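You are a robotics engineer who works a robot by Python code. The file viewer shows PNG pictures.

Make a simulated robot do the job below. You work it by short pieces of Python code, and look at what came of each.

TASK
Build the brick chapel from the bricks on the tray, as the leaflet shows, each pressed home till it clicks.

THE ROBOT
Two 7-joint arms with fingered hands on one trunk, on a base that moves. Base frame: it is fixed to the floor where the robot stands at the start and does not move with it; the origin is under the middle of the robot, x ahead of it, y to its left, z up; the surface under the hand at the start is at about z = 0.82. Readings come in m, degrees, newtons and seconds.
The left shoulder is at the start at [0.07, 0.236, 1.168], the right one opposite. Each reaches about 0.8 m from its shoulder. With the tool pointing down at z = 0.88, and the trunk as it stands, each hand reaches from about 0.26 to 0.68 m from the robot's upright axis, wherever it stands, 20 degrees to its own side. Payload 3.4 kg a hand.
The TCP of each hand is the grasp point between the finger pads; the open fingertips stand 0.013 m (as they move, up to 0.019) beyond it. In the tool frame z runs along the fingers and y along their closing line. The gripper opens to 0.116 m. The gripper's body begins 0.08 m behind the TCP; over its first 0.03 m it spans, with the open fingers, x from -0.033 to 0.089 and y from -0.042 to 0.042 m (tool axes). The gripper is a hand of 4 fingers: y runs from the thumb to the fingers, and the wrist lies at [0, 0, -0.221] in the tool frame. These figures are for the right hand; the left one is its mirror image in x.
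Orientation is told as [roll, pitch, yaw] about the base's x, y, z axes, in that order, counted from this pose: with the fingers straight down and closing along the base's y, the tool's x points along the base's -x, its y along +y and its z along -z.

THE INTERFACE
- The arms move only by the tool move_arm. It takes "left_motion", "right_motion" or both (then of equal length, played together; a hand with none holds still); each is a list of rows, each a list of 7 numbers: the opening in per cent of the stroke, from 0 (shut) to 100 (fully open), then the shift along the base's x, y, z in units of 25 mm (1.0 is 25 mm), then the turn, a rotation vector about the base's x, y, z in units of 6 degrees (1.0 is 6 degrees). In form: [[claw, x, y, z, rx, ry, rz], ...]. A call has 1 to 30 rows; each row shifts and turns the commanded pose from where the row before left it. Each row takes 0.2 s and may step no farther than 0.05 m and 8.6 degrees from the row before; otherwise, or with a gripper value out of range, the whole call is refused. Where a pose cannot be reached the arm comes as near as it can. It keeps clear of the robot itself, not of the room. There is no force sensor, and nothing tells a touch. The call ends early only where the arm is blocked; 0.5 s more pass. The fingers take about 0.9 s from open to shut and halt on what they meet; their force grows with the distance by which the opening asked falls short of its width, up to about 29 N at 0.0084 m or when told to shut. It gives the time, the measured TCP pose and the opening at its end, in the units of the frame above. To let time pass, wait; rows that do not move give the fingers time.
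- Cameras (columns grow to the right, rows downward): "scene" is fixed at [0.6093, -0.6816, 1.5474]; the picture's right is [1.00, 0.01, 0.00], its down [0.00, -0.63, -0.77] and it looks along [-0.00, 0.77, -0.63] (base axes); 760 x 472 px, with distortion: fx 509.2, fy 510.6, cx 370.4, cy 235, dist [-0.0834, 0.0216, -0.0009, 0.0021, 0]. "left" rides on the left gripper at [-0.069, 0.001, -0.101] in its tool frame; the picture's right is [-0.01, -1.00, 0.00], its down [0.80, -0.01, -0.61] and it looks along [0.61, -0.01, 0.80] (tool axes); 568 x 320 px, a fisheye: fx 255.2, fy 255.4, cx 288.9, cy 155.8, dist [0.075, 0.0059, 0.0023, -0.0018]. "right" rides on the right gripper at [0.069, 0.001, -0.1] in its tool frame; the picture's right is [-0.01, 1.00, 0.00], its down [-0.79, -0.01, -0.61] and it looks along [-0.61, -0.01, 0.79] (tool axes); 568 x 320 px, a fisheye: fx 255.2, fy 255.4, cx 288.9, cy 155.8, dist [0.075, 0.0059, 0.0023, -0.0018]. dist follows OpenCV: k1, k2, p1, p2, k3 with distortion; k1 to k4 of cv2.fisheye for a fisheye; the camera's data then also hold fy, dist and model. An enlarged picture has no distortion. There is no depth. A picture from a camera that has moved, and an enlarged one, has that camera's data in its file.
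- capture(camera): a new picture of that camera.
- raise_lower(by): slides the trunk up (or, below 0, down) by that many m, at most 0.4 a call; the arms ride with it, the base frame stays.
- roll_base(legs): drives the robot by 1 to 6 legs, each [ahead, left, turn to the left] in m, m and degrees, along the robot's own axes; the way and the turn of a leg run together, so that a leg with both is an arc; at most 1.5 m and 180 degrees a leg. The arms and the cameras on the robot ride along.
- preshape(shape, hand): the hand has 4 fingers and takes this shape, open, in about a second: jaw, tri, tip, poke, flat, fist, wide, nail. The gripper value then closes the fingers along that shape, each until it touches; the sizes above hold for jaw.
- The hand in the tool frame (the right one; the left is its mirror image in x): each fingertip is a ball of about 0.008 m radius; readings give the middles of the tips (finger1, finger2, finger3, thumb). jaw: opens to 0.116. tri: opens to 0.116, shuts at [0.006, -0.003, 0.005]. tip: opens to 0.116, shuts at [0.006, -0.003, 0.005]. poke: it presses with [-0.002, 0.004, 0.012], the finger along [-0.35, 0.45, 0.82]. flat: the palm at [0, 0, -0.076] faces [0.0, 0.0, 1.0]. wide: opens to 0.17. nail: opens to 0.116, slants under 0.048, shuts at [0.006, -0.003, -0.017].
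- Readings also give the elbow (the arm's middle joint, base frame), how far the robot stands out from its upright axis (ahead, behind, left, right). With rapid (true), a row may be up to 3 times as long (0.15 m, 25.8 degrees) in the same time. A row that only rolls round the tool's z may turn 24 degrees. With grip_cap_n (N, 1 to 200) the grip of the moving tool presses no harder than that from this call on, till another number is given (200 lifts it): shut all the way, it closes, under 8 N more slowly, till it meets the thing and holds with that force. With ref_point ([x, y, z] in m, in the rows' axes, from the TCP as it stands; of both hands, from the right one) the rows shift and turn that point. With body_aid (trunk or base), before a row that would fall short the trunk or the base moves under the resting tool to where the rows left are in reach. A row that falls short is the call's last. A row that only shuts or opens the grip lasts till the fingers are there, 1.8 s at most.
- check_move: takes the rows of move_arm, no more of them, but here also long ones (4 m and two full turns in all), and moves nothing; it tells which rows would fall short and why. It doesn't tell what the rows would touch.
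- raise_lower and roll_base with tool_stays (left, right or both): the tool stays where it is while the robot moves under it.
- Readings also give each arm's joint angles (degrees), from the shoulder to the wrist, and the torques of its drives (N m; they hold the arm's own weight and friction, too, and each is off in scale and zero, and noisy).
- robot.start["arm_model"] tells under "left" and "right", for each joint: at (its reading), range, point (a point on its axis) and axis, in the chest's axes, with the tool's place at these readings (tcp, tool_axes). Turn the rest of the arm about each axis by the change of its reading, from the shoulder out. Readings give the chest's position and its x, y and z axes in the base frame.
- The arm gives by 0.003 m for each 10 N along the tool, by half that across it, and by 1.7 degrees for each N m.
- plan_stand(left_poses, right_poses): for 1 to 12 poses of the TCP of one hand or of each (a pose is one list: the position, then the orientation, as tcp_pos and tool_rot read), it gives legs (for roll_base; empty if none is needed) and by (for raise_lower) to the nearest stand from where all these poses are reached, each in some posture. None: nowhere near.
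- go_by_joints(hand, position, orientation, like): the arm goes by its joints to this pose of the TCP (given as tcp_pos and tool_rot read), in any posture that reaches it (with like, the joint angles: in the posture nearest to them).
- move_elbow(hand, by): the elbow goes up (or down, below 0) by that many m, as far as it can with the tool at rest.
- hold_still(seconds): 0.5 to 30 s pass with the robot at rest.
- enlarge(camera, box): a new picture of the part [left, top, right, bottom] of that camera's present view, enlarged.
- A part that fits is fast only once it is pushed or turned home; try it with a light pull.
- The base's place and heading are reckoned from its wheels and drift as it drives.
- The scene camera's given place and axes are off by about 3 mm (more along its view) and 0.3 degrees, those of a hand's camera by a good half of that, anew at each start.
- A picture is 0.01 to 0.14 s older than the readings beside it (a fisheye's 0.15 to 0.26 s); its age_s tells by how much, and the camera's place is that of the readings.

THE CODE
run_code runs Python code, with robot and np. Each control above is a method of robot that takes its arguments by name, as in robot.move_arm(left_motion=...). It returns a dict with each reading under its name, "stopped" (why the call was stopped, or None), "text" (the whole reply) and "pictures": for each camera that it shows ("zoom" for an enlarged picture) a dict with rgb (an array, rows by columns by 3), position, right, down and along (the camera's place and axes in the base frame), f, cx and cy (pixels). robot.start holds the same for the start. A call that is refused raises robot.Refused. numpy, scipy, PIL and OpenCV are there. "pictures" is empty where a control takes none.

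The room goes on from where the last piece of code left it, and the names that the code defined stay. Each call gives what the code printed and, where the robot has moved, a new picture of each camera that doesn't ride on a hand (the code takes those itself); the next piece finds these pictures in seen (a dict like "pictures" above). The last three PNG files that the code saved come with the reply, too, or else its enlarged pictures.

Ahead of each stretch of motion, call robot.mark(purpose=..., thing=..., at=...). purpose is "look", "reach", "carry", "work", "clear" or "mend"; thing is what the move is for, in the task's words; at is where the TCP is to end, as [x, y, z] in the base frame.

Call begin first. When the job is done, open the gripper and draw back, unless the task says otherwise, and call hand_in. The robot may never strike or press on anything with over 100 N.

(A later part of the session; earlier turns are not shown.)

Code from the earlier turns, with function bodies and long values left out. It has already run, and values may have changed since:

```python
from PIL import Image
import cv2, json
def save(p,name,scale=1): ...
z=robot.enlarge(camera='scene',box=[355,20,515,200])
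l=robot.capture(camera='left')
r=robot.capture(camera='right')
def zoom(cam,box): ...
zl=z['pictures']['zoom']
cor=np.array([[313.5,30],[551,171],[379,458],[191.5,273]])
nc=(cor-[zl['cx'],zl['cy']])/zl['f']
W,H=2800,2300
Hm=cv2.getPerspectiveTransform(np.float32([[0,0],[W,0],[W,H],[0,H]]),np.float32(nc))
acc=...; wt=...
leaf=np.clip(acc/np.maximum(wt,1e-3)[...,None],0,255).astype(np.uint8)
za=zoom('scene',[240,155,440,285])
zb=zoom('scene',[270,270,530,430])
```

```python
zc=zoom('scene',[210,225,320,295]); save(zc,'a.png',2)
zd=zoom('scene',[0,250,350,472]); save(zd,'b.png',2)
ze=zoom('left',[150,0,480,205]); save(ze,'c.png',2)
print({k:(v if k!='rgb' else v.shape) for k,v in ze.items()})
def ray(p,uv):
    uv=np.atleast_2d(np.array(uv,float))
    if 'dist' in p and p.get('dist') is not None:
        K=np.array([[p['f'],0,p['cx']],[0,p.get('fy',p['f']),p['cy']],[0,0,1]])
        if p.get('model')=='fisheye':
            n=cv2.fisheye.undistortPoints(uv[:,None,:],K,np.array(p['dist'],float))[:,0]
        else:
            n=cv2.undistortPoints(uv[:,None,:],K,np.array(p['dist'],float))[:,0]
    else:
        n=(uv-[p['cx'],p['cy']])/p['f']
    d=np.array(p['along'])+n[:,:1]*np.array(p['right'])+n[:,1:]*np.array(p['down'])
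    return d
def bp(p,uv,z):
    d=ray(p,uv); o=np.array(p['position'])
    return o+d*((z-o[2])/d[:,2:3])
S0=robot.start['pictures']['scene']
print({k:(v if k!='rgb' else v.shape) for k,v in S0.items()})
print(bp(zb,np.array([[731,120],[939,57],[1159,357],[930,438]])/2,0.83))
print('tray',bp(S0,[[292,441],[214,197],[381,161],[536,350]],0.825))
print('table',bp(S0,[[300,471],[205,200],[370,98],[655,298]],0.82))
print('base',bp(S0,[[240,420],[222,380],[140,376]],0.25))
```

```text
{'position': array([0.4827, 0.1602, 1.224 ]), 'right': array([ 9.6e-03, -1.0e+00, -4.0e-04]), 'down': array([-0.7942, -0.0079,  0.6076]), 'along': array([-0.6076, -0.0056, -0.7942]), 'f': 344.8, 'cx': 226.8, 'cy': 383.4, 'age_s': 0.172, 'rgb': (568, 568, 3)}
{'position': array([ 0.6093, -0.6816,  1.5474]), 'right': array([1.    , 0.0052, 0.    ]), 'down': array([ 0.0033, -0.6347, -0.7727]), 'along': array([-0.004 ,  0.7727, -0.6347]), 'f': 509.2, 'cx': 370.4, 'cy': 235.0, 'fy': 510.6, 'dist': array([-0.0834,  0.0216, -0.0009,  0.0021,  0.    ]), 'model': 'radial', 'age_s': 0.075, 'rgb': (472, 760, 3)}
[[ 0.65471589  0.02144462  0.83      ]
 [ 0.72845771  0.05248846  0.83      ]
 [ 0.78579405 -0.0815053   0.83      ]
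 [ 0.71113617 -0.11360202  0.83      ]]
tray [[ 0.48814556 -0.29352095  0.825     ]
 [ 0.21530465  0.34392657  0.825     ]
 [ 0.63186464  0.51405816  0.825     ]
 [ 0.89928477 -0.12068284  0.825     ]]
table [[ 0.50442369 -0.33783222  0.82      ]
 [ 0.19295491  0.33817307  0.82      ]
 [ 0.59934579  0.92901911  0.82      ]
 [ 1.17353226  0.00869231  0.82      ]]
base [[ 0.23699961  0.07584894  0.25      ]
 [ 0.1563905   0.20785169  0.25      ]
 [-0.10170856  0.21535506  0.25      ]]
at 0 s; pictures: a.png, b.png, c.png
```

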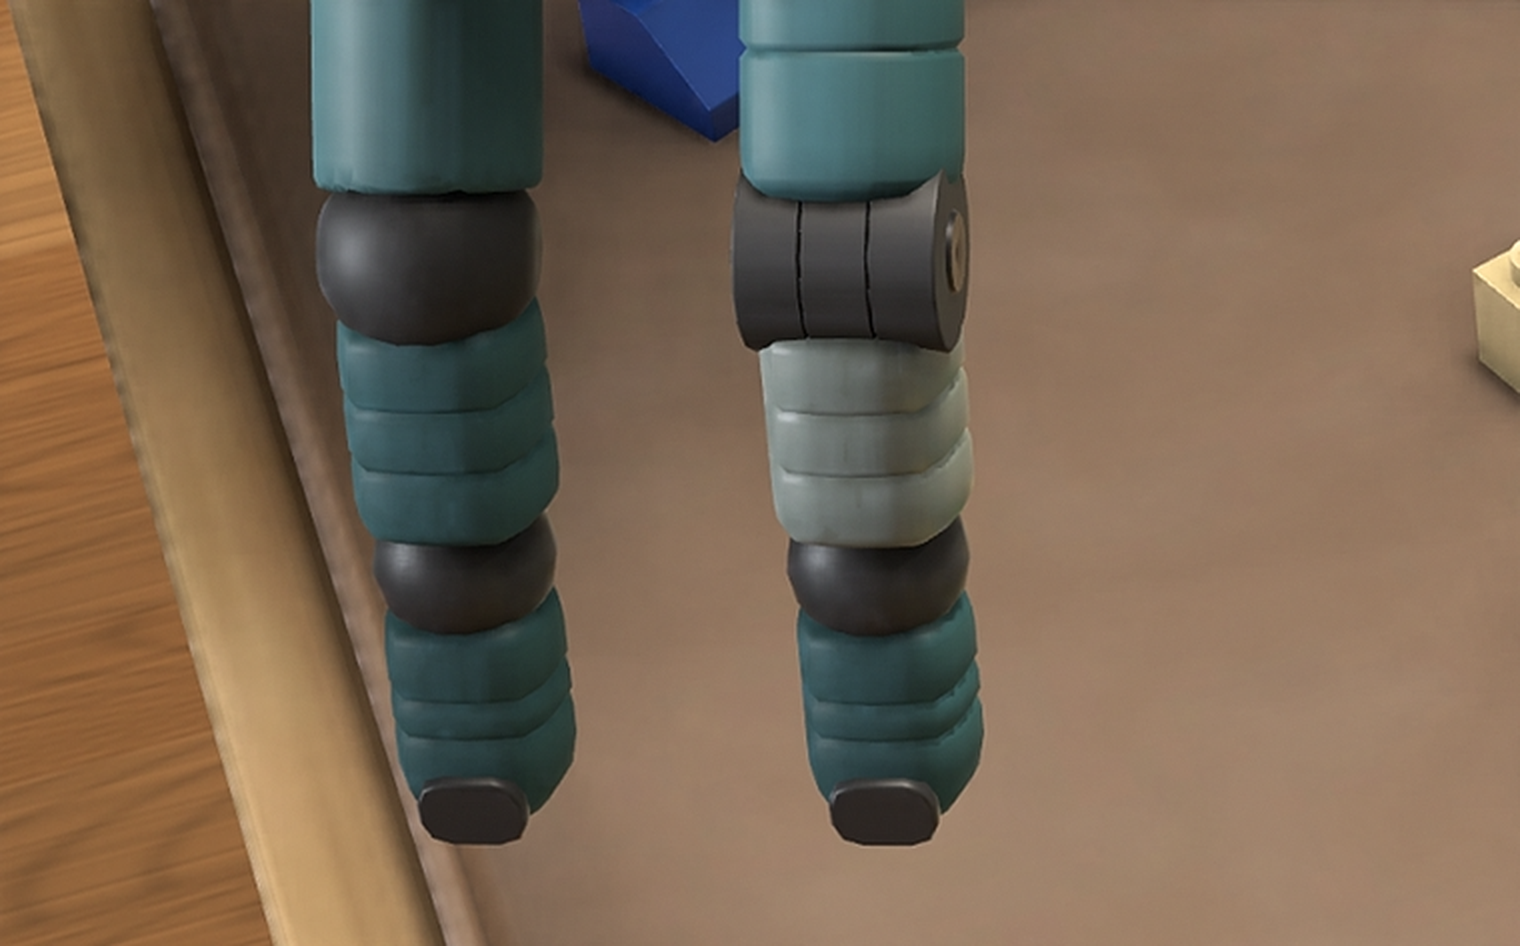

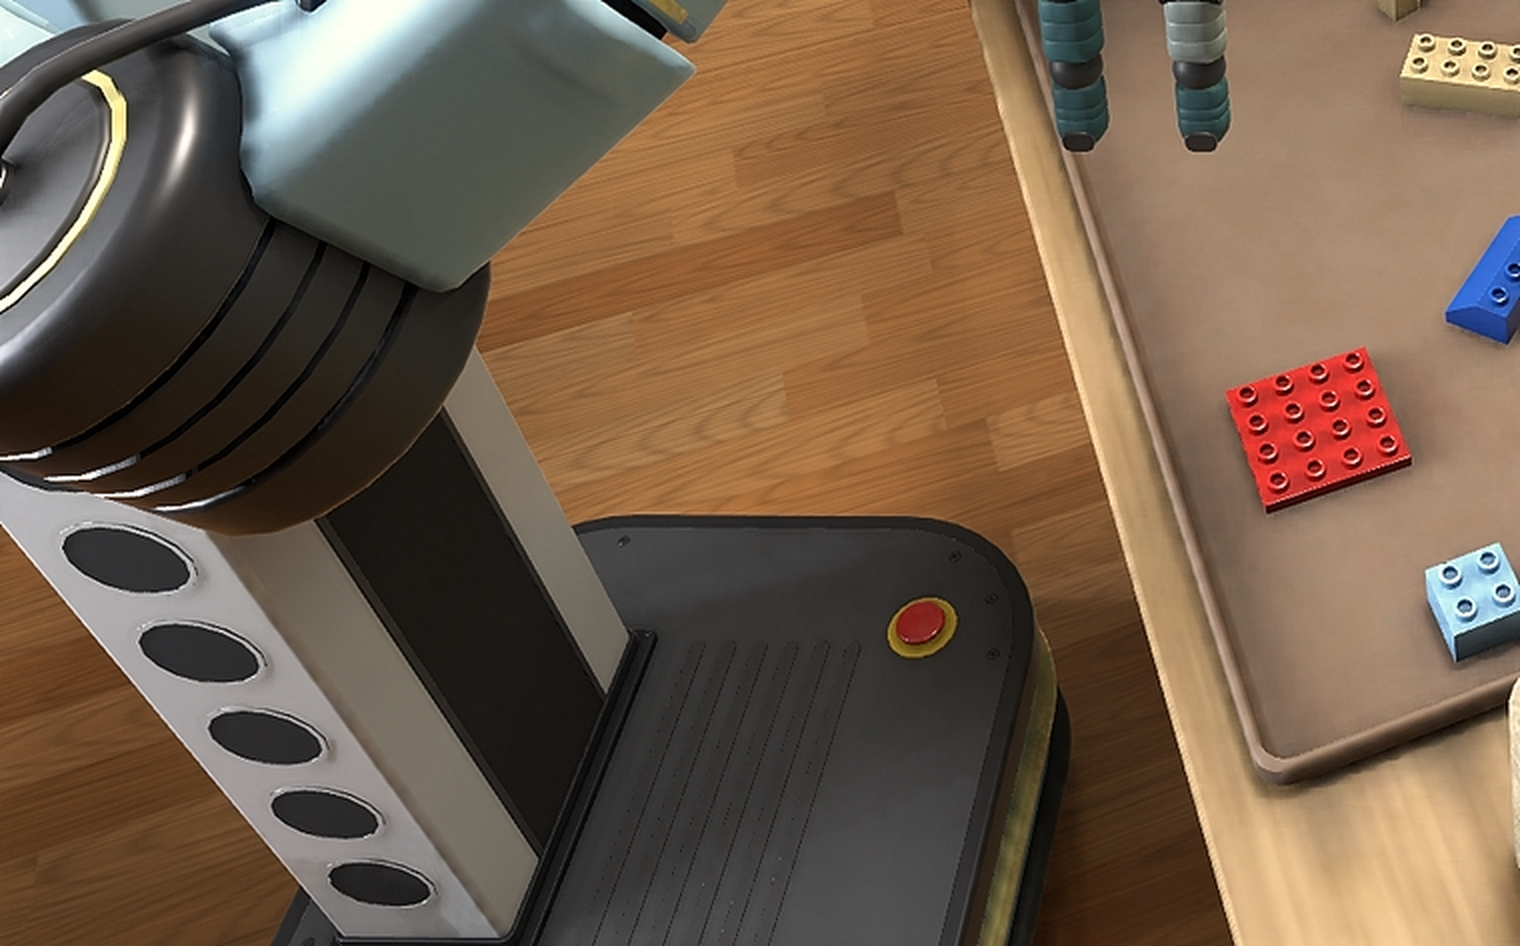

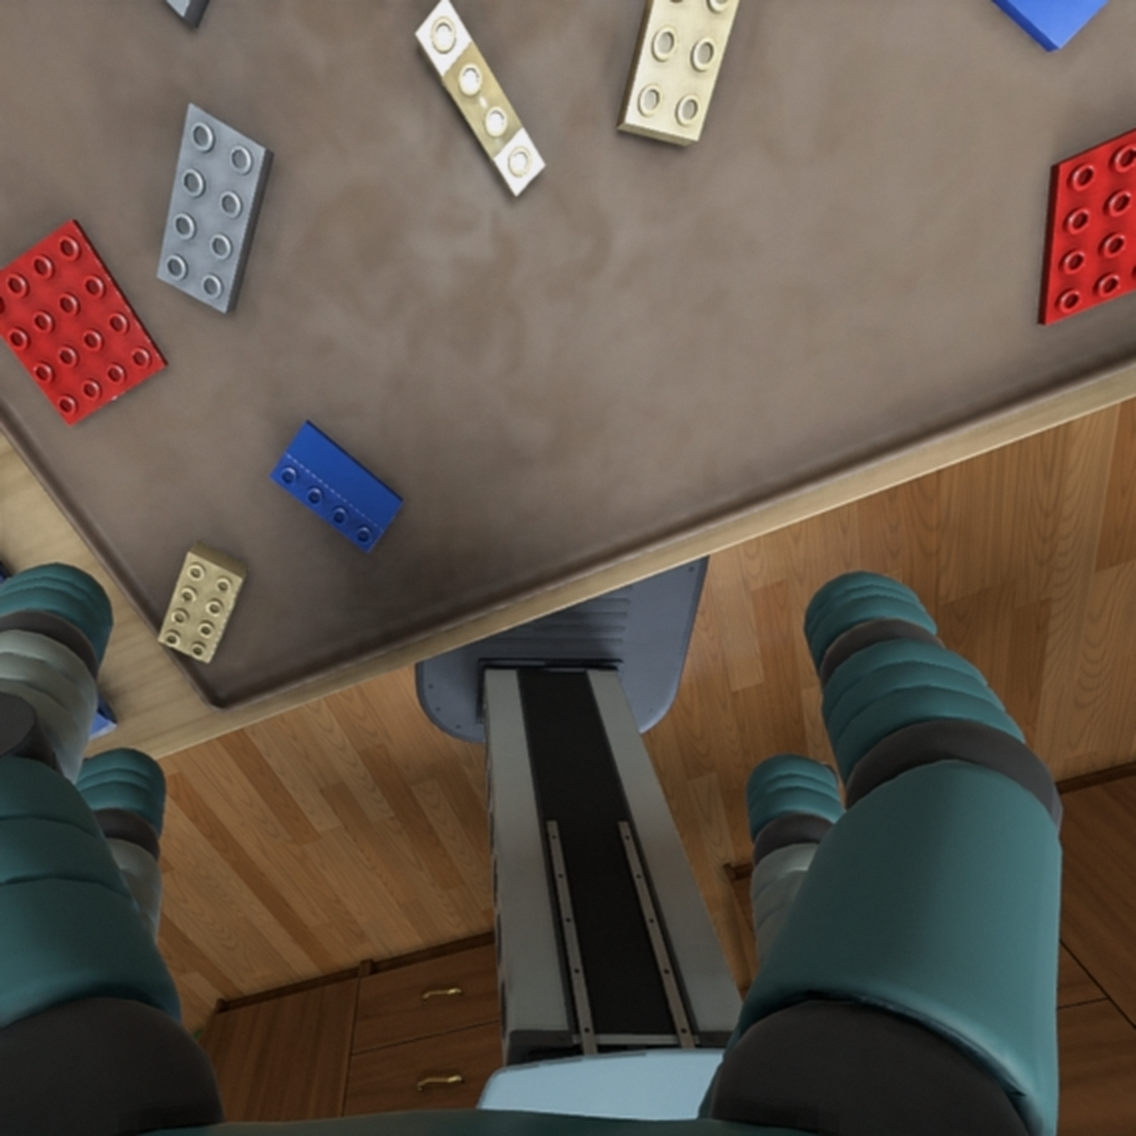

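```python
src=r'''
import numpy as np, cv2
from PIL import Image
from scipy.spatial.transform import Rotation as Rot
from scipy.optimize import least_squares
from scipy.ndimage import map_coordinates
P=0.016
DIM=dict(H=0.0192,HP=0.0064,sr=0.0047,si=0.0031,sh=0.004,gap=0.0001,lip=0.005)
def T_(R=None,t=None):
    T=np.eye(4)
    if R is not None: T[:3,:3]=R
    if t is not None: T[:3,3]=t
    return T
def Rz(d): return Rot.from_euler('z',d,degrees=True).as_matrix()
def pose(x,y,z,yaw): return T_(Rz(yaw),[x,y,z])
def ap(T,X): return np.asarray(X)@T[:3,:3].T+T[:3,3]
inv=np.linalg.inv
def desc(T):
    e=Rot.from_matrix(T[:3,:3]).as_euler('xyz',degrees=True)
    return 'pos mm %s rpy %s'%(np.round(T[:3,3]*1000,2),np.round(e,2))
def camT(p):
    R=np.stack([p['right'],p['down'],p['along']],1).astype(float)
    u,s,vt=np.linalg.svd(R)
    return T_(u@vt,p['position'])
class Part:
    def __init__(s,kind,nx,ny,dim=None):
        d=dim or DIM; s.kind=kind; s.nx=nx; s.ny=ny; s.d=d
        a=nx*P/2-d['gap']; b=ny*P/2-d['gap']
        h=d['HP'] if kind in('plate','tile') else d['H']; s.h=h; s.a=a; s.b=b
        prof=[(-b,0),(b,0),(b,h),(-b,h)] if kind!='slope' else [(-b,0),(b,0),(b,h),(0,h),(-b,d['lip'])]
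        n=len(prof); pl=[]
        for i in range(n):
            (y0,z0),(y1,z1)=prof[i],prof[(i+1)%n]
            nn=np.array([0,z1-z0,-(y1-y0)]);nn/=np.linalg.norm(nn)
            pl.append(np.r_[nn,nn@[0,y0,z0]])
        pl+= [np.array([1,0,0,a]),np.array([-1,0,0,a])]
        s.planes=np.array(pl); E=[]
        for i in range(n):
            (y0,z0),(y1,z1)=prof[i],prof[(i+1)%n]
            if kind=='arch':
                E+=[([-a,y0,z0],[-P,y0,z0]),([P,y0,z0],[a,y0,z0])]
            else: E.append(([-a,y0,z0],[a,y0,z0]))
            for x in(-a,a): E.append(([x,y0,z0],[x,y1,z1]))
        s.verts=np.array([[x,y,z] for x in(-a,a) for y,z in prof])
        X=[];Tn=[];K=[]
        for p0,p1 in E:
            p0=np.array(p0,float);p1=np.array(p1,float);L=np.linalg.norm(p1-p0);m=max(3,int(L/0.001))
            for t in (np.arange(m)+.5)/m:
                if min(t,1-t)*L<0.0008: continue
                X.append(p0+t*(p1-p0));Tn.append((p1-p0)/L);K.append(3 if max(p0[2],p1[2])<1e-6 else 0)
        st=[]
        if kind!='tile':
            for i in range(nx):
                for j in range(ny):
                    if kind=='slope' and j==0: continue
                    st.append([(i-(nx-1)/2)*P,(j-(ny-1)/2)*P,h])
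        s.studs=np.array(st).reshape(-1,3)
        for c in s.studs:
            for r,k in((d['sr'],1),(d['si'],2)):
                for t in np.arange(16)*np.pi/8:
                    X.append(c+[r*np.cos(t),r*np.sin(t),d['sh']]);Tn.append([-np.sin(t),np.cos(t),0]);K.append(k)
        s.X=np.array(X);s.Tn=np.array(Tn);s.K=np.array(K)
    def blocks(s,o,X,eps=0.0003):
        D=X-o;L=np.linalg.norm(D,axis=1);D=D/L[:,None]
        N=s.planes[:,:3];dd=s.planes[:,3]-0.00005
        den=D@N.T;num=(dd-N@o)[None,:]
        with np.errstate(all='ignore'): t=num/den
        t0=np.where(den<0,t,-np.inf).max(1);t1=np.where(den>0,t,np.inf).min(1)
        hit=(t0<t1)&(t0<L-eps)&(t1>0)
        for c in s.studs:
            q=o-c;A=D[:,0]**2+D[:,1]**2;B=D[:,0]*q[0]+D[:,1]*q[1];C=q[0]**2+q[1]**2-s.d['sr']**2
            di=B*B-A*C;ok=di>0;sq=np.sqrt(np.maximum(di,0))
            with np.errstate(all='ignore'):
                ta=(-B-sq)/A;tb=(-B+sq)/A;tz0=(s.d['sh']-0.00005-q[2])/D[:,2];tz1=(0-q[2])/D[:,2]
            lo=np.maximum(ta,np.minimum(tz0,tz1));hi=np.minimum(tb,np.maximum(tz0,tz1))
            hit|=ok&(lo<hi)&(lo<L-eps)
        return hit
def proj(p,X,C=None):
    C=camT(p) if C is None else C
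    Y=(X-C[:3,3])@C[:3,:3]
    return Y[:,:2]/np.maximum(Y[:,2:],1e-3)*p['f']+[p['cx'],p['cy']]
def segdist(o,X,a,b):
    ts=np.linspace(0,1,12);pts=a+ts[:,None]*(b-a)
    D=X-o;L=np.linalg.norm(D,axis=1);D=D/L[:,None]
    t=np.clip((pts-o)@D.T,0,L[None,:])
    return np.linalg.norm(o+t[...,None]*D[None]-pts[:,None,:],axis=2).min(0)
def visible(p,part,T,occ=(),C=None,caps=()):
    C=camT(p) if C is None else C
    o=C[:3,3];Xw=ap(T,part.X)
    v=~part.blocks(ap(inv(T),o),part.X)
    for q,Tq in occ:
        Ti=inv(Tq); v&=~q.blocks(ap(Ti,o),ap(Ti,Xw))
    for a,b,r in caps: v&=segdist(o,Xw,a,b)>r
    uv=proj(p,Xw,C);h,w=p['rgb'].shape[:2]
    v&=(uv[:,0]>3)&(uv[:,0]<w-4)&(uv[:,1]>3)&(uv[:,1]<h-4)
    return v
def prep(p):
    if '_g' not in p:
        p['_g']=cv2.GaussianBlur(np.sqrt(np.asarray(p['rgb'],np.float32)+8)*16,(0,0),0.9)
    return p['_g']
def search(p,Xw,Tw,rng,C=None):
    C=camT(p) if C is None else C
    g=prep(p);uv=proj(p,Xw,C);tn=proj(p,Xw+Tw*1e-4,C)-uv
    tn/=np.linalg.norm(tn,axis=1)[:,None]+1e-12;nr=np.stack([-tn[:,1],tn[:,0]],1)
    dep=((Xw-C[:3,3])@C[:3,2]);sc=p['f']/np.maximum(dep,0.02)
    R=max(2.0,rng*np.median(sc));ss=np.arange(-np.ceil(R)-1,np.ceil(R)+1.01,0.5)
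    pr=0
    for k in(-1,0,1):
        pts=uv[:,None,:]+ss[None,:,None]*nr[:,None,:]+k*tn[:,None,:]
        pr=pr+np.stack([map_coordinates(g[...,c],[pts[...,1],pts[...,0]],order=1,mode='nearest') for c in range(3)],-1)/3
    G=np.linalg.norm(pr[:,2:]-pr[:,:-2],axis=2);s2=ss[1:-1]
    pk=(G[:,1:-1]>=G[:,2:])&(G[:,1:-1]>=G[:,:-2])
    Wt=np.where(pk,np.sqrt(G[:,1:-1])*np.exp(-0.5*(s2[1:-1]/(0.7*R))**2),0)
    i=Wt.argmax(1)+1;ar=np.arange(len(i));a,b,c=G[ar,i-1],G[ar,i],G[ar,i+1]
    off=s2[i]+0.5*np.clip(0.5*(a-c)/(a-2*b+c-1e-9),-1,1)
    w=np.clip((b-1.5)/6,0,1)*(Wt.max(1)>0)
    return uv+off[:,None]*nr,nr,w,sc
def dT(x): return T_(Rot.from_rotvec(x[3:6]).as_matrix(),x[:3])
def fit(pics,items,T0,dof=(0,1,5),occ=(),rngs=(0.003,0.002,0.0012,0.0008,0.0005,0.0005),caps=(),kw=(1,.6,.6,.4),Cs=None,prior=None):
    """items: [(part,T_in_group)], group pose T0; dof in the group's own axes"""
    T=T0.copy();dof=list(dof)
    Cs=Cs or [camT(p) for p in pics]
    for rng in rngs:
        obs=[]
        for p,C in zip(pics,Cs):
            Xs=[];Ts=[];Ks=[]
            for k,(q,Tq) in enumerate(items):
                oc=list(occ)+[(q2,T@T2) for j,(q2,T2) in enumerate(items) if j!=k]
                v=visible(p,q,T@Tq,oc,C,caps)&(np.array(kw)[q.K]>0)
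                if rng>0.0013 and len(rngs)>1: v&=(q.K!=2)
                Xs.append(ap(Tq,q.X[v]));Ts.append(q.Tn[v]@Tq[:3,:3].T);Ks.append(q.K[v])
            X=np.concatenate(Xs);Tn=np.concatenate(Ts);K=np.concatenate(Ks)
            if len(X)<5: continue
            m,nr,w,sc=search(p,ap(T,X),Tn@T[:3,:3].T,rng,C)
            obs.append((p,C,X,m,nr,w*np.array(kw)[K],sc))
        def res(y,raw=False):
            x=np.zeros(6);x[dof]=y;x[:3]*=1e-3;x[3:]*=np.pi/180;Tt=T@dT(x)
            r=np.concatenate([((proj(p,ap(Tt,X),C)-m)*nr).sum(1)/sc*1000 for p,C,X,m,nr,w,sc in obs])
            return r
        w=np.concatenate([o[5] for o in obs]);y=np.zeros(len(dof));s=rng*1000*0.35
        J=np.stack([(res(np.eye(len(dof))[i]*0.01)-res(y))/0.01 for i in range(len(dof))],1)
        Pm=np.eye(len(dof))*1e-3
        for it in range(6):
            r=res(y);ww=w/(1+(r/s)**2)
            A=J.T@(J*ww[:,None])+Pm
            y=y-np.linalg.solve(A,J.T@(ww*r))
        x=np.zeros(6);x[dof]=y;x[:3]*=1e-3;x[3:]*=np.pi/180;T=T@dT(x)
    r=res(y);g=w>0.1
    return T,dict(n=int(g.sum()),med=round(float(np.median(np.abs(r[g]))),3),inl=round(float((np.abs(r[g])<0.2).mean()),2))
def overlay(p,objs,scale=2,C=None,caps=(),col=(255,0,255)):
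    im=cv2.resize(np.asarray(p['rgb']).astype(np.uint8),None,fx=scale,fy=scale,interpolation=cv2.INTER_CUBIC)
    for k,(q,T) in enumerate(objs):
        v=visible(p,q,T,[o for j,o in enumerate(objs) if j!=k],C,caps)
        for u in proj(p,ap(T,q.X[v]),C):
            cv2.circle(im,tuple(int(round(((c+.5)*scale-.5)*8)) for c in u),8,col,-1,cv2.LINE_AA,3)
    return im
def rawpix(p,X,C=None):
    C=camT(p) if C is None else C
    Y=(np.atleast_2d(X)-C[:3,3])@C[:3,:3]
    K=np.array([[p['f'],0,p['cx']],[0,p.get('fy',p['f']),p['cy']],[0,0,1]])
    if p.get('model')=='fisheye':
        return cv2.fisheye.projectPoints(Y[:,None,:],np.zeros(3),np.zeros(3),K,np.array(p['dist'],float))[0][:,0]
    return cv2.projectPoints(Y,np.zeros(3),np.zeros(3),K,np.array(p['dist'],float))[0][:,0]
'''
open('vis.py','w').write(src); exec(src)
def sv(im,name): Image.fromarray(im).save(name)
def szoom(X,half=55,C=None):
    u=rawpix(S0,X,C)[0]
    return zoom('scene',[u[0]-half,u[1]-half*0.62,u[0]+half,u[1]+half*0.62])
# initial guesses from studs at both ends (picture, pixel a, pixel b, height)
zt=0.822
def guess(p,a,b,zz):
    A,B=bp(p,np.array([a,b])/2,zz); c=(A+B)/2
    return c, np.degrees(np.arctan2(*(B-A)[[1,0]]))
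G={}
def add(name,kind,nx,ny,p,a,b):
    q=Part(kind,nx,ny); top=q.h+(0 if kind=='tile' else DIM['sh'])
    c,ang=guess(p,a,b,zt+top)
    if kind=='tile': d=np.array([q.a,q.b]); off=np.zeros(3)
    else: d=(q.studs[-1]-q.studs[0])[:2]; off=(q.studs[-1]+q.studs[0])/2*[1,1,0]
    yaw=ang-np.degrees(np.arctan2(d[1],d[0]))
    c=c-Rz(yaw)@off
    G[name]=[q,pose(c[0],c[1],zt,yaw)]
add('base','plate',10,6,zb,(930,438),(939,57))
G['base'][1]
c,ang=guess(zb,(930,438),(939,57),zt+0.0104); print(c,ang, desc(G['base'][1]))
```

```text
[ 0.71942728 -0.03273479  0.8324    ] 84.04615641322215 pos mm [719.43 -32.73 822.  ] rpy [ 0.    0.   54.99]
at 0 s; pictures: none, as the robot has not moved
```

```python
def add(name,kind,nx,ny,p,a,b,c2):
    # a->b along a row, c2 diagonal to a ; slope: a,b ends of the stud row, c2 a point on the lip side
    q=Part(kind,nx,ny); top=q.h+(0 if kind=='tile' else DIM['sh'])
    A,B,C=bp(p,np.array([a,b,c2])/2,zt+top)
    yaw=np.degrees(np.arctan2(*(B-A)[[1,0]]))
    if kind=='slope':
        if (Rz(yaw)[:,1]@(C-A))>0: yaw+=180
        c=(A+B)/2-Rz(yaw)[:,1]*0.008
    else: c=(A+C)/2
    G[name]=[q,pose(c[0],c[1],zt,yaw)]
add('base','plate',10,6,zb,(930,438),(731,120),(939,57))
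add('red1','plate',4,4,zb,(140,579),(297,527),(248,406))
add('lb1','brick',2,2,zb,(409,762),(464,740),(442,695))
add('lb2','brick',2,2,zb,(969,603),(1023,591),(1003,545))
add('lb3','brick',2,2,zb,(1299,483),(1342,462),(1307,426))
add('tan1','brick',4,2,zb,(639,541),(548,429),(593,404))
add('tan22','brick',2,2,zb,(735,381),(786,374),(772,333))
add('brown','brick',4,1,zb,(1422,327),(1300,236),(1300,236))
add('bs1','slope',4,2,zb,(458,314),(526,208),(420,260))
add('otile','tile',2,2,zb,(1063,97),(1151,123),(1181,68))
add('gray1','brick',4,2,za,(1063,746),(1226,785),(1243,748))
add('tan2','brick',4,2,za,(676,803),(845,824),(856,785))
add('arch','arch',4,1,za,(634,648),(763,579),(763,579))
add('tan3','brick',4,2,za,(949,606),(850,527),(891,507))
add('gray2','brick',4,2,za,(863,399),(960,331),(922,313))
add('gray3','brick',4,2,za,(529,373),(660,410),(685,383))
add('btile','tile',4,2,za,(1161,415),(1045,322),(1122,294))
add('os1','slope',2,2,za,(1251,399),(1300,392),(1290,460))
add('os2','slope',2,2,za,(878,90),(905,107),(950,110))
add('red2','plate',4,4,za,(455,323),(590,286),(540,214))
add('bs2','slope',4,2,ze,(290,474),(364,535),(355,460))
add('tan4','brick',4,2,ze,(198,651),(223,584),(197,572))
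ims=[]
ZP={}
for n,(q,T) in G.items():
    if n in('bs2','tan4'): 
        L0=l['pictures']['left']; u=rawpix(L0,T[:3,3])[0]; p=zoom('left',[u[0]-40,u[1]-40,u[0]+40,u[1]+40])
    else: p=szoom(T[:3,3]+[0,0,0.01],60)
    ZP[n]=p
    T2,info=fit([p],[(q,np.eye(4))],T)
    G[n][1]=T2
    print(n,desc(T2),info,round(p['f']))
def crop(p,objs,T,half=0.05,size=380,C=None,caps=()):
    im=overlay(p,objs,3,C,caps); C_=camT(p) if C is None else C
    u=proj(p,T[None,:3,3]+[0,0,0.008],C)[0]*3; r=half*p['f']/((T[:3,3]-C_[:3,3])@C_[:3,2])*3
    return np.array(Image.fromarray(im).crop([int(u[0]-r),int(u[1]-r),int(u[0]+r),int(u[1]+r)]).resize((size,size),Image.LANCZOS))
def sheet(ims,n=4):
    while len(ims)%n: ims=ims+[ims[0]*0]
    return np.vstack([np.hstack(ims[i:i+n]) for i in range(0,len(ims),n)])
ims=[crop(ZP[n],[tuple(G[n])],G[n][1],0.045 if n!='base' else 0.09) for n in G]
sv(sheet(ims[:12]),'a.png'); sv(sheet(ims[12:]),'b.png')
```

```text
base pos mm [719.92 -31.96 822.  ] rpy [  0.     0.   112.96] {'n': 2546, 'med': 0.173, 'inl': 0.54} 3201
red1 pos mm [ 488.86 -135.59  822.  ] rpy [ 0.    0.   23.05] {'n': 825, 'med': 0.099, 'inl': 0.75} 3151
lb1 pos mm [ 562.6  -224.25  822.  ] rpy [ 0.    0.   24.33] {'n': 335, 'med': 0.077, 'inl': 0.89} 3126
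lb2 pos mm [ 721.35 -173.08  822.  ] rpy [ 0.    0.   14.56] {'n': 316, 'med': 0.099, 'inl': 0.85} 3148
lb3 pos mm [ 819.93 -130.03  822.  ] rpy [ 0.  0. 29.] {'n': 328, 'med': 0.113, 'inl': 0.77} 3137
tan1 pos mm [ 614.71 -137.5   822.  ] rpy [  0.     0.   123.78] {'n': 559, 'med': 0.109, 'inl': 0.84} 3184
tan22 pos mm [657.58 -94.15 822.  ] rpy [ 0.    0.   12.36] {'n': 336, 'med': 0.082, 'inl': 0.8} 3194
brown pos mm [850.37 -62.8  822.  ] rpy [  0.    0.  130.3] {'n': 384, 'med': 0.093, 'inl': 0.74} 3156
bs1 pos mm [568.16 -51.33 822.  ] rpy [   0.      0.   -114.87] {'n': 460, 'med': 0.114, 'inl': 0.63} 3201
otile pos mm [791.13  41.6  822.  ] rpy [  0.     0.   -26.74] {'n': 170, 'med': 0.046, 'inl': 0.78} 3192
gray1 pos mm [653.69 100.36 822.  ] rpy [  0.     0.   -19.89] {'n': 553, 'med': 0.09, 'inl': 0.85} 3215
tan2 pos mm [544.09  79.73 822.  ] rpy [ 0.    0.   -9.66] {'n': 549, 'med': 0.12, 'inl': 0.72} 3211
arch pos mm [520.32 159.   822.  ] rpy [ 0.    0.   41.48] {'n': 286, 'med': 0.082, 'inl': 0.83} 3208
tan3 pos mm [585.6  186.49 822.  ] rpy [  0.     0.   129.93] {'n': 550, 'med': 0.109, 'inl': 0.74} 3218
gray2 pos mm [574.94 289.38 822.  ] rpy [ 0.    0.   50.69] {'n': 543, 'med': 0.086, 'inl': 0.79} 3218
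gray3 pos mm [482.89 277.39 822.  ] rpy [  0.     0.   -25.55] {'n': 543, 'med': 0.104, 'inl': 0.74} 3206
btile pos mm [656.35 313.21 822.  ] rpy [  0.     0.   125.59] {'n': 279, 'med': 0.097, 'inl': 0.77} 3218
os1 pos mm [699.72 261.02 822.  ] rpy [ 0.   0.  11.9] {'n': 273, 'med': 0.085, 'inl': 0.82} 3215
os2 pos mm [577.28 451.68 822.  ] rpy [  0.     0.   128.12] {'n': 273, 'med': 0.158, 'inl': 0.67} 3211
red2 pos mm [438.05 357.94 822.  ] rpy [ 0.    0.   26.27] {'n': 810, 'med': 0.166, 'inl': 0.56} 3195
bs2 pos mm [374.09 222.45 822.  ] rpy [ 0.    0.   50.51] {'n': 439, 'med': 0.145, 'inl': 0.67} 1521
tan4 pos mm [305.84 310.72 822.  ] rpy [  0.     0.   -29.35] {'n': 567, 'med': 0.106, 'inl': 0.77} 1539
at 0 s; pictures: a.png, b.png
```

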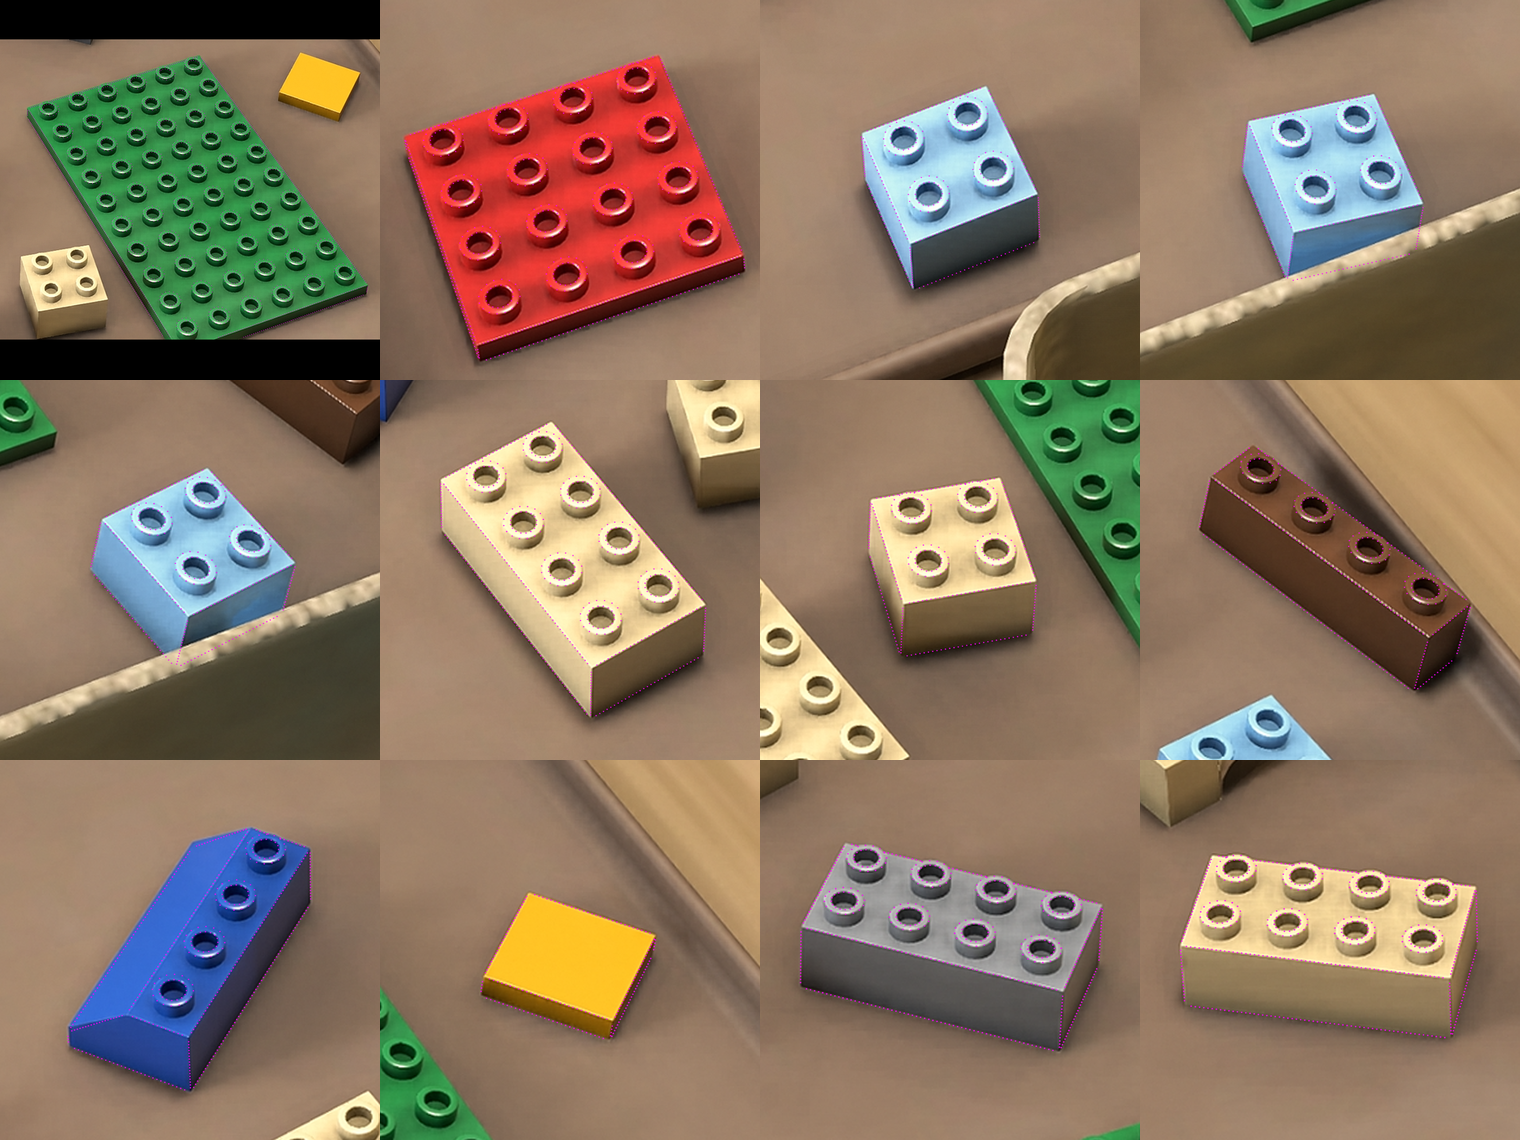

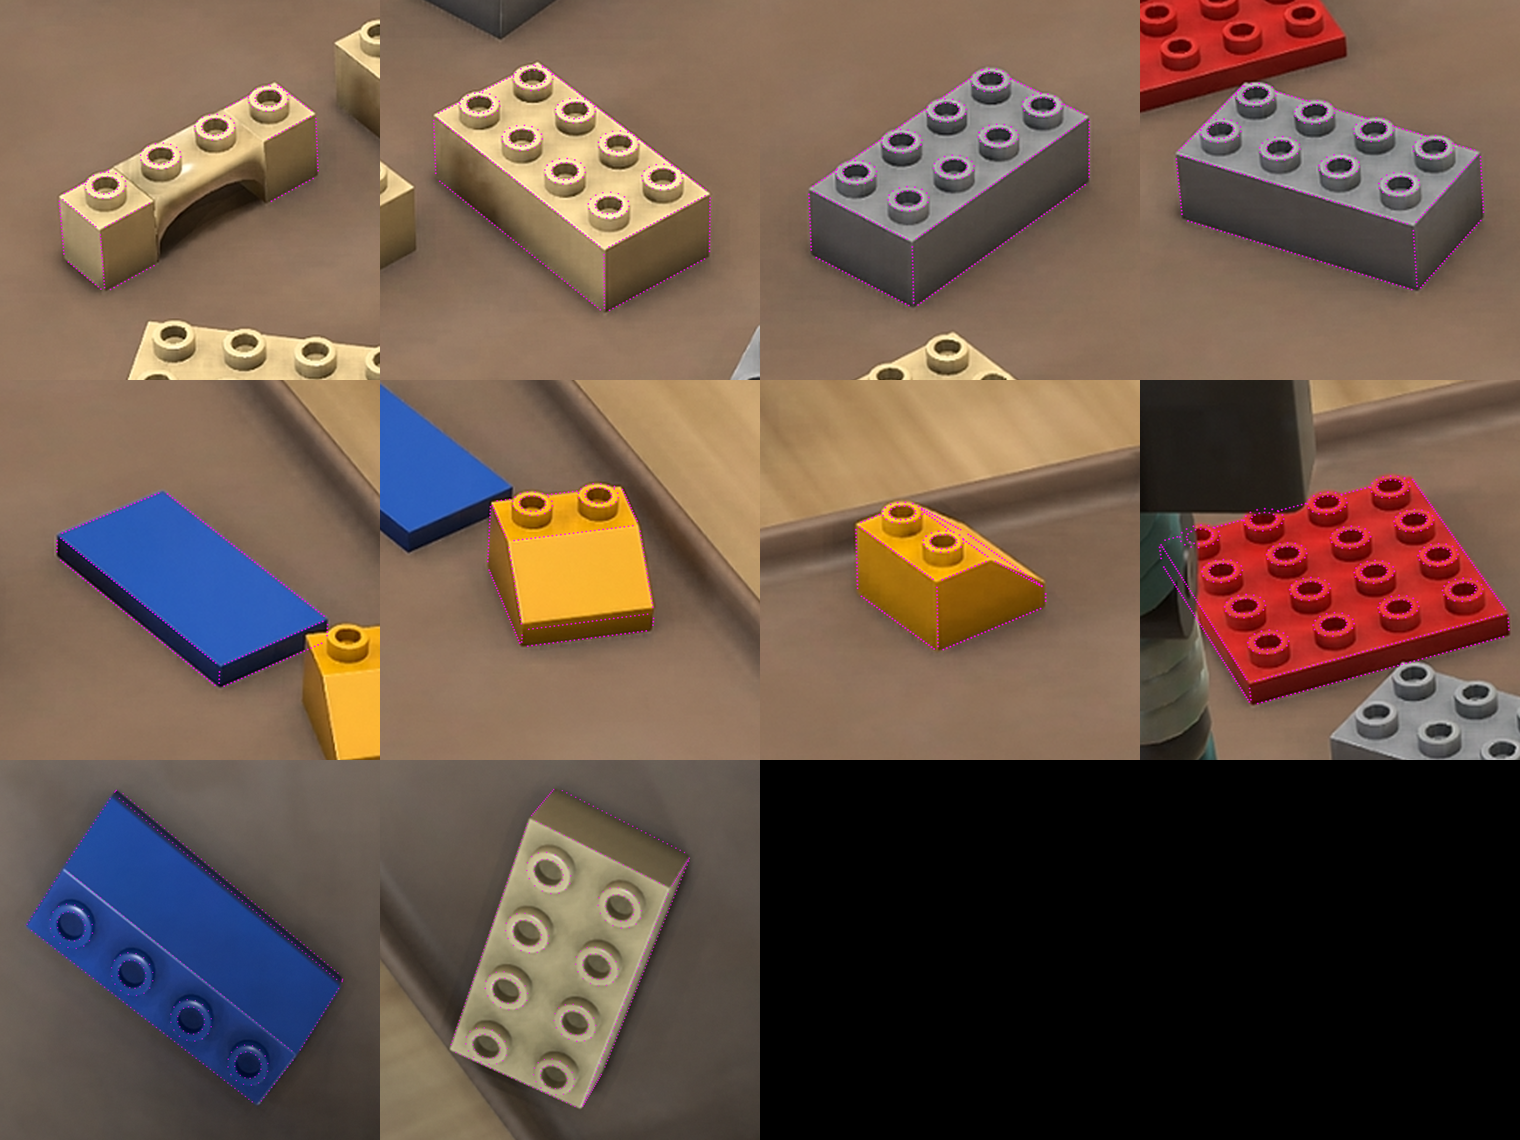

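```python
L0=l['pictures']['left']; R0=r['pictures']['right']
def hzoom(cam,raw,X,half):
    u=rawpix(raw,X)[0]
    return zoom(cam,[u[0]-half,u[1]-half,u[0]+half,u[1]+half])
HP={}
for cam,raw in(('left',L0),('right',R0)):
    for n,(q,T) in G.items():
        u=rawpix(raw,T[:3,3]+[0,0,0.01])[0]
        if not(30<u[0]<540 and 12<u[1]<290): continue
        try: p=hzoom(cam,raw,T[:3,3]+[0,0,0.01],45 if n!='base' else 60)
        except Exception as e: print(n,e); continue
        T2,info=fit([p],[(q,np.eye(4))],T,rngs=(0.006,0.005,0.004,0.003,0.002,0.0012,0.0008,0.0005))
        HP[cam,n]=(p,T2)
        T3,info3=fit([p],[(q,np.eye(4))],T2,dof=(0,1,2,5),rngs=(0.0012,0.0008,0.0005,0.0005))
        print(cam,n,np.round((T2[:3,3]-T[:3,3])*1000,1),info,round(p['f']),'free z',np.round(T3[2,3],4),info3)
ims=[crop(p,[(G[n][0],T)],T,0.045 if n!='base' else 0.09,300) for (c,n),(p,T) in HP.items()]
sv(sheet(ims,5),'a.png')
```

```text
red2 -22.614546422944386 is not a number from 0 to 320
left bs2 [ 0. -0.  0.] {'n': 400, 'med': 0.124, 'inl': 0.65} 1351 free z 0.8228 {'n': 378, 'med': 0.071, 'inl': 0.68}
left tan4 [-0.1 -0.   0. ] {'n': 567, 'med': 0.101, 'inl': 0.76} 1359 free z 0.8223 {'n': 568, 'med': 0.101, 'inl': 0.75}
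right base [-0.7  2.4  0. ] {'n': 1878, 'med': 0.386, 'inl': 0.3} 1089 free z 0.8216 {'n': 2006, 'med': 0.281, 'inl': 0.41}
red1 -2.314950790347467 is not a number from 0 to 320
right lb1 [ 1.7 -1.9  0. ] {'n': 139, 'med': 0.072, 'inl': 0.66} 1471 free z 0.8209 {'n': 144, 'med': 0.055, 'inl': 0.71}
right lb2 [ 3.2 -1.7  0. ] {'n': 143, 'med': 0.192, 'inl': 0.51} 1579 free z 0.8219 {'n': 141, 'med': 0.187, 'inl': 0.55}
right lb3 [ 1.6 -4.   0. ] {'n': 172, 'med': 0.2, 'inl': 0.5} 1533 free z 0.8198 {'n': 170, 'med': 0.149, 'inl': 0.59}
right tan1 [ 0.5 -3.   0. ] {'n': 295, 'med': 0.114, 'inl': 0.76} 1542 free z 0.8204 {'n': 295, 'med': 0.056, 'inl': 0.73}
right tan22 [ 3.  -0.1  0. ] {'n': 136, 'med': 0.157, 'inl': 0.51} 1533 free z 0.8214 {'n': 140, 'med': 0.201, 'inl': 0.49}
right brown [ 0.3 -4.8  0. ] {'n': 239, 'med': 0.249, 'inl': 0.43} 1484 free z 0.8153 {'n': 245, 'med': 0.065, 'inl': 0.63}
right bs1 [1.7 2.7 0. ] {'n': 57, 'med': 0.249, 'inl': 0.42} 1395 free z 0.8098 {'n': 54, 'med': 0.205, 'inl': 0.48}
right otile [  4.8 -11.2   0. ] {'n': 177, 'med': 0.124, 'inl': 0.62} 1357 free z 0.8188 {'n': 176, 'med': 0.075, 'inl': 0.65}
right gray1 [0.9 2.  0. ] {'n': 102, 'med': 0.386, 'inl': 0.27} 1197 free z 0.824 {'n': 106, 'med': 0.368, 'inl': 0.29}
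right tan2 [5.5 1.5 0. ] {'n': 198, 'med': 0.279, 'inl': 0.42} 1069 free z 0.8199 {'n': 196, 'med': 0.243, 'inl': 0.45}
right arch [-3.8 -0.4  0. ] {'n': 67, 'med': 0.058, 'inl': 0.67} 854 free z 0.8292 {'n': 66, 'med': 0.036, 'inl': 0.73}
right tan3 [-2.3 -3.   0. ] {'n': 290, 'med': 0.248, 'inl': 0.43} 919 free z 0.8202 {'n': 291, 'med': 0.224, 'inl': 0.48}
right gray2 [-3.6 -6.4  0. ] {'n': 228, 'med': 0.369, 'inl': 0.27} 720 free z 0.8191 {'n': 224, 'med': 0.267, 'inl': 0.42}
gray3 575.8829993357206 is not a number from 0 to 568
right btile [-2.6 -4.1  0. ] {'n': 158, 'med': 0.089, 'inl': 0.64} 811 free z 0.8188 {'n': 158, 'med': 0.051, 'inl': 0.64}
right os1 [1.4 0.8 0. ] {'n': 105, 'med': 0.328, 'inl': 0.36} 953 free z 0.8174 {'n': 106, 'med': 0.327, 'inl': 0.32}
at 0 s; pictures: a.png
```

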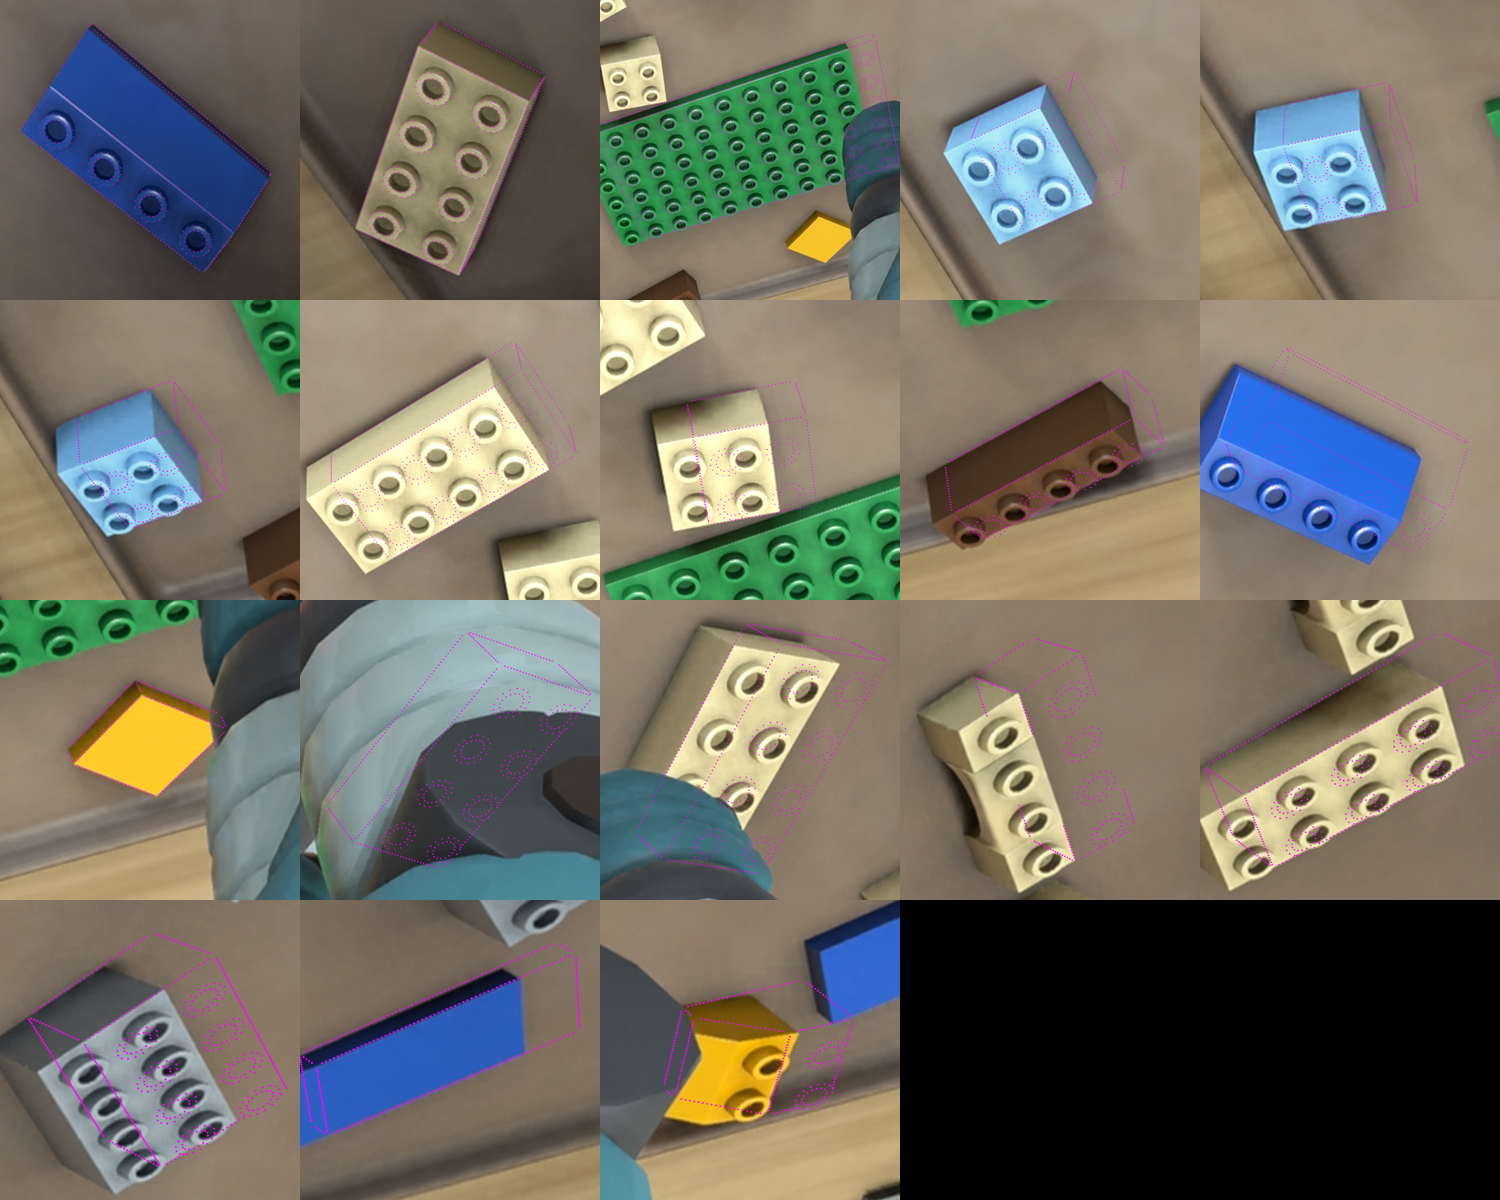

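```python
src2=r'''
def coarse(p,items,T0,rng=0.012,step=0.0007,yaws=(0,),occ=(),caps=(),C=None,axes=(0,1)):
    C=camT(p) if C is None else C
    dep=(T0[:3,3]-C[:3,3])@C[:3,2];sc=p['f']/dep
    g=cv2.GaussianBlur(prep(p),(0,0),max(0.5,sc*step*0.5))
    gx=cv2.Sobel(g,cv2.CV_32F,1,0)/8;gy=cv2.Sobel(g,cv2.CV_32F,0,1)/8
    Xs=[];Ts=[]
    for k,(q,Tq) in enumerate(items):
        oc=list(occ)+[(q2,T0@T2) for j,(q2,T2) in enumerate(items) if j!=k]
        v=visible(p,q,T0@Tq,oc,C,caps)
        Xs.append(ap(Tq,q.X[v]));Ts.append(q.Tn[v]@Tq[:3,:3].T)
    X=np.concatenate(Xs);Tn=np.concatenate(Ts)
    if len(X)>900:
        i=np.random.RandomState(0).choice(len(X),900,replace=False);X=X[i];Tn=Tn[i]
    h,w=g.shape[:2];best=(-1,None);ds=np.arange(-rng,rng+1e-9,step)
    for yw in yaws:
        T1=T0@pose(0,0,0,yw);Xw=ap(T1,X);uv=proj(p,Xw,C);tn=proj(p,Xw+Tn@T1[:3,:3].T*1e-4,C)-uv
        tn/=np.linalg.norm(tn,axis=1)[:,None]+1e-12
        for a in ds:
            for b in ds:
                d=T0[:3,axes[0]]*a+T0[:3,axes[1]]*b
                u=np.round(proj(p,Xw+d,C)).astype(int);ux=np.clip(u[:,0],0,w-1);uy=np.clip(u[:,1],0,h-1)
                s=np.linalg.norm(-tn[:,1:]*gx[uy,ux]+tn[:,:1]*gy[uy,ux],axis=1)
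                s=np.sqrt(np.minimum(s,12)).mean()
                if s>best[0]: best=(s,T_(None,d)@T1)
    return best[1]
def locate(p,q,T0,rng=0.008,yaws=(0,),dof=(0,1,5),occ=(),caps=(),C=None):
    it=q if isinstance(q,list) else [(q,np.eye(4))]
    T=coarse(p,it,T0,rng,yaws=yaws,occ=occ,caps=caps,C=C)
    return fit([p],it,T,dof=dof,occ=occ,caps=caps,rngs=(0.0012,0.001,0.0008,0.0005,0.0005,0.0004),Cs=None if C is None else [C])
'''
open('vis.py','a').write(src2); exec(src2)
for key in list(HP):
    cam,n=key; p,_=HP[key]; q,T=G[n]
    if n in('gray1',): del HP[key]; continue
    T0=T_(None,[0.002,-0.010,0] if cam=='right' else [0,0,0])@T
    T2,info=locate(p,q,T0,0.007)
    T3,info3=fit([p],[(q,np.eye(4))],T2,dof=(0,1,2,5),rngs=(0.0012,0.0008,0.0005,0.0005,0.0005))
    HP[key]=(p,T3)
    print(cam,n,np.round((T2[:3,3]-T[:3,3])*1000,1),info,'free z',np.round(T3[2,3],4),info3)
for n in ['base','red1','red2','tan1','gray1','gray2']:
    T3,info3=fit([ZP[n]],[(G[n][0],np.eye(4))],G[n][1],dof=(0,1,2,5),rngs=(0.0012,0.0008,0.0005,0.0005,0.0005,0.0005,0.0005))
    print(n,desc(T3),info3)
```

```text
left bs2 [ 0. -0.  0.] {'n': 380, 'med': 0.119, 'inl': 0.69} free z 0.8229 {'n': 375, 'med': 0.092, 'inl': 0.69}
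left tan4 [-0.1 -0.1  0. ] {'n': 567, 'med': 0.102, 'inl': 0.76} free z 0.8223 {'n': 568, 'med': 0.101, 'inl': 0.75}
right base [  5.2 -10.8   0. ] {'n': 2361, 'med': 0.172, 'inl': 0.56} free z 0.8224 {'n': 2358, 'med': 0.168, 'inl': 0.56}
right lb1 [  5.5 -10.3   0. ] {'n': 352, 'med': 0.083, 'inl': 0.87} free z 0.8206 {'n': 353, 'med': 0.055, 'inl': 0.88}
right lb2 [  5.4 -10.4   0. ] {'n': 340, 'med': 0.065, 'inl': 0.77} free z 0.8213 {'n': 340, 'med': 0.082, 'inl': 0.83}
right lb3 [  5.2 -10.5   0. ] {'n': 338, 'med': 0.105, 'inl': 0.68} free z 0.8201 {'n': 338, 'med': 0.086, 'inl': 0.82}
right tan1 [  5.5 -10.4   0. ] {'n': 570, 'med': 0.098, 'inl': 0.78} free z 0.8216 {'n': 571, 'med': 0.1, 'inl': 0.77}
right tan22 [  5.3 -10.6   0. ] {'n': 313, 'med': 0.069, 'inl': 0.77} free z 0.821 {'n': 313, 'med': 0.059, 'inl': 0.8}
right brown [  5.1 -10.5   0. ] {'n': 371, 'med': 0.158, 'inl': 0.58} free z 0.8203 {'n': 370, 'med': 0.121, 'inl': 0.76}
right bs1 [  5.8 -10.6   0. ] {'n': 477, 'med': 0.088, 'inl': 0.77} free z 0.8205 {'n': 486, 'med': 0.063, 'inl': 0.74}
right otile [  4.8 -11.2   0. ] {'n': 177, 'med': 0.141, 'inl': 0.62} free z 0.8188 {'n': 176, 'med': 0.075, 'inl': 0.65}
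right tan2 [  6.  -11.6   0. ] {'n': 421, 'med': 0.14, 'inl': 0.61} free z 0.8187 {'n': 424, 'med': 0.131, 'inl': 0.63}
right arch [  6.1 -12.5   0. ] {'n': 285, 'med': 0.18, 'inl': 0.54} free z 0.8185 {'n': 286, 'med': 0.089, 'inl': 0.71}
right tan3 [  5.7 -12.5   0. ] {'n': 539, 'med': 0.125, 'inl': 0.64} free z 0.821 {'n': 539, 'med': 0.098, 'inl': 0.68}
right gray2 [  5.7 -14.    0. ] {'n': 543, 'med': 0.216, 'inl': 0.49} free z 0.8191 {'n': 546, 'med': 0.097, 'inl': 0.7}
right btile [  4.8 -14.4   0. ] {'n': 281, 'med': 0.117, 'inl': 0.56} free z 0.8189 {'n': 281, 'med': 0.059, 'inl': 0.68}
right os1 [  5.  -14.1   0. ] {'n': 185, 'med': 0.21, 'inl': 0.49} free z 0.8174 {'n': 186, 'med': 0.17, 'inl': 0.55}
base pos mm [719.42 -34.75 825.26] rpy [  0.     0.   112.95] {'n': 2558, 'med': 0.152, 'inl': 0.61}
red1 pos mm [ 489.31 -138.08  825.22] rpy [ 0.    0.   23.02] {'n': 872, 'med': 0.15, 'inl': 0.67}
red2 pos mm [438.45 355.31 823.82] rpy [ 0.    0.   26.34] {'n': 814, 'med': 0.157, 'inl': 0.57}
tan1 pos mm [ 614.71 -137.25  821.68] rpy [  0.     0.   123.78] {'n': 560, 'med': 0.104, 'inl': 0.84}
gray1 pos mm [653.67 100.06 822.28] rpy [  0.     0.   -19.88] {'n': 553, 'med': 0.092, 'inl': 0.85}
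gray2 pos mm [575.   287.92 823.07] rpy [ 0.    0.   50.73] {'n': 543, 'med': 0.093, 'inl': 0.79}
at 0 s; pictures: none, as the robot has not moved
```

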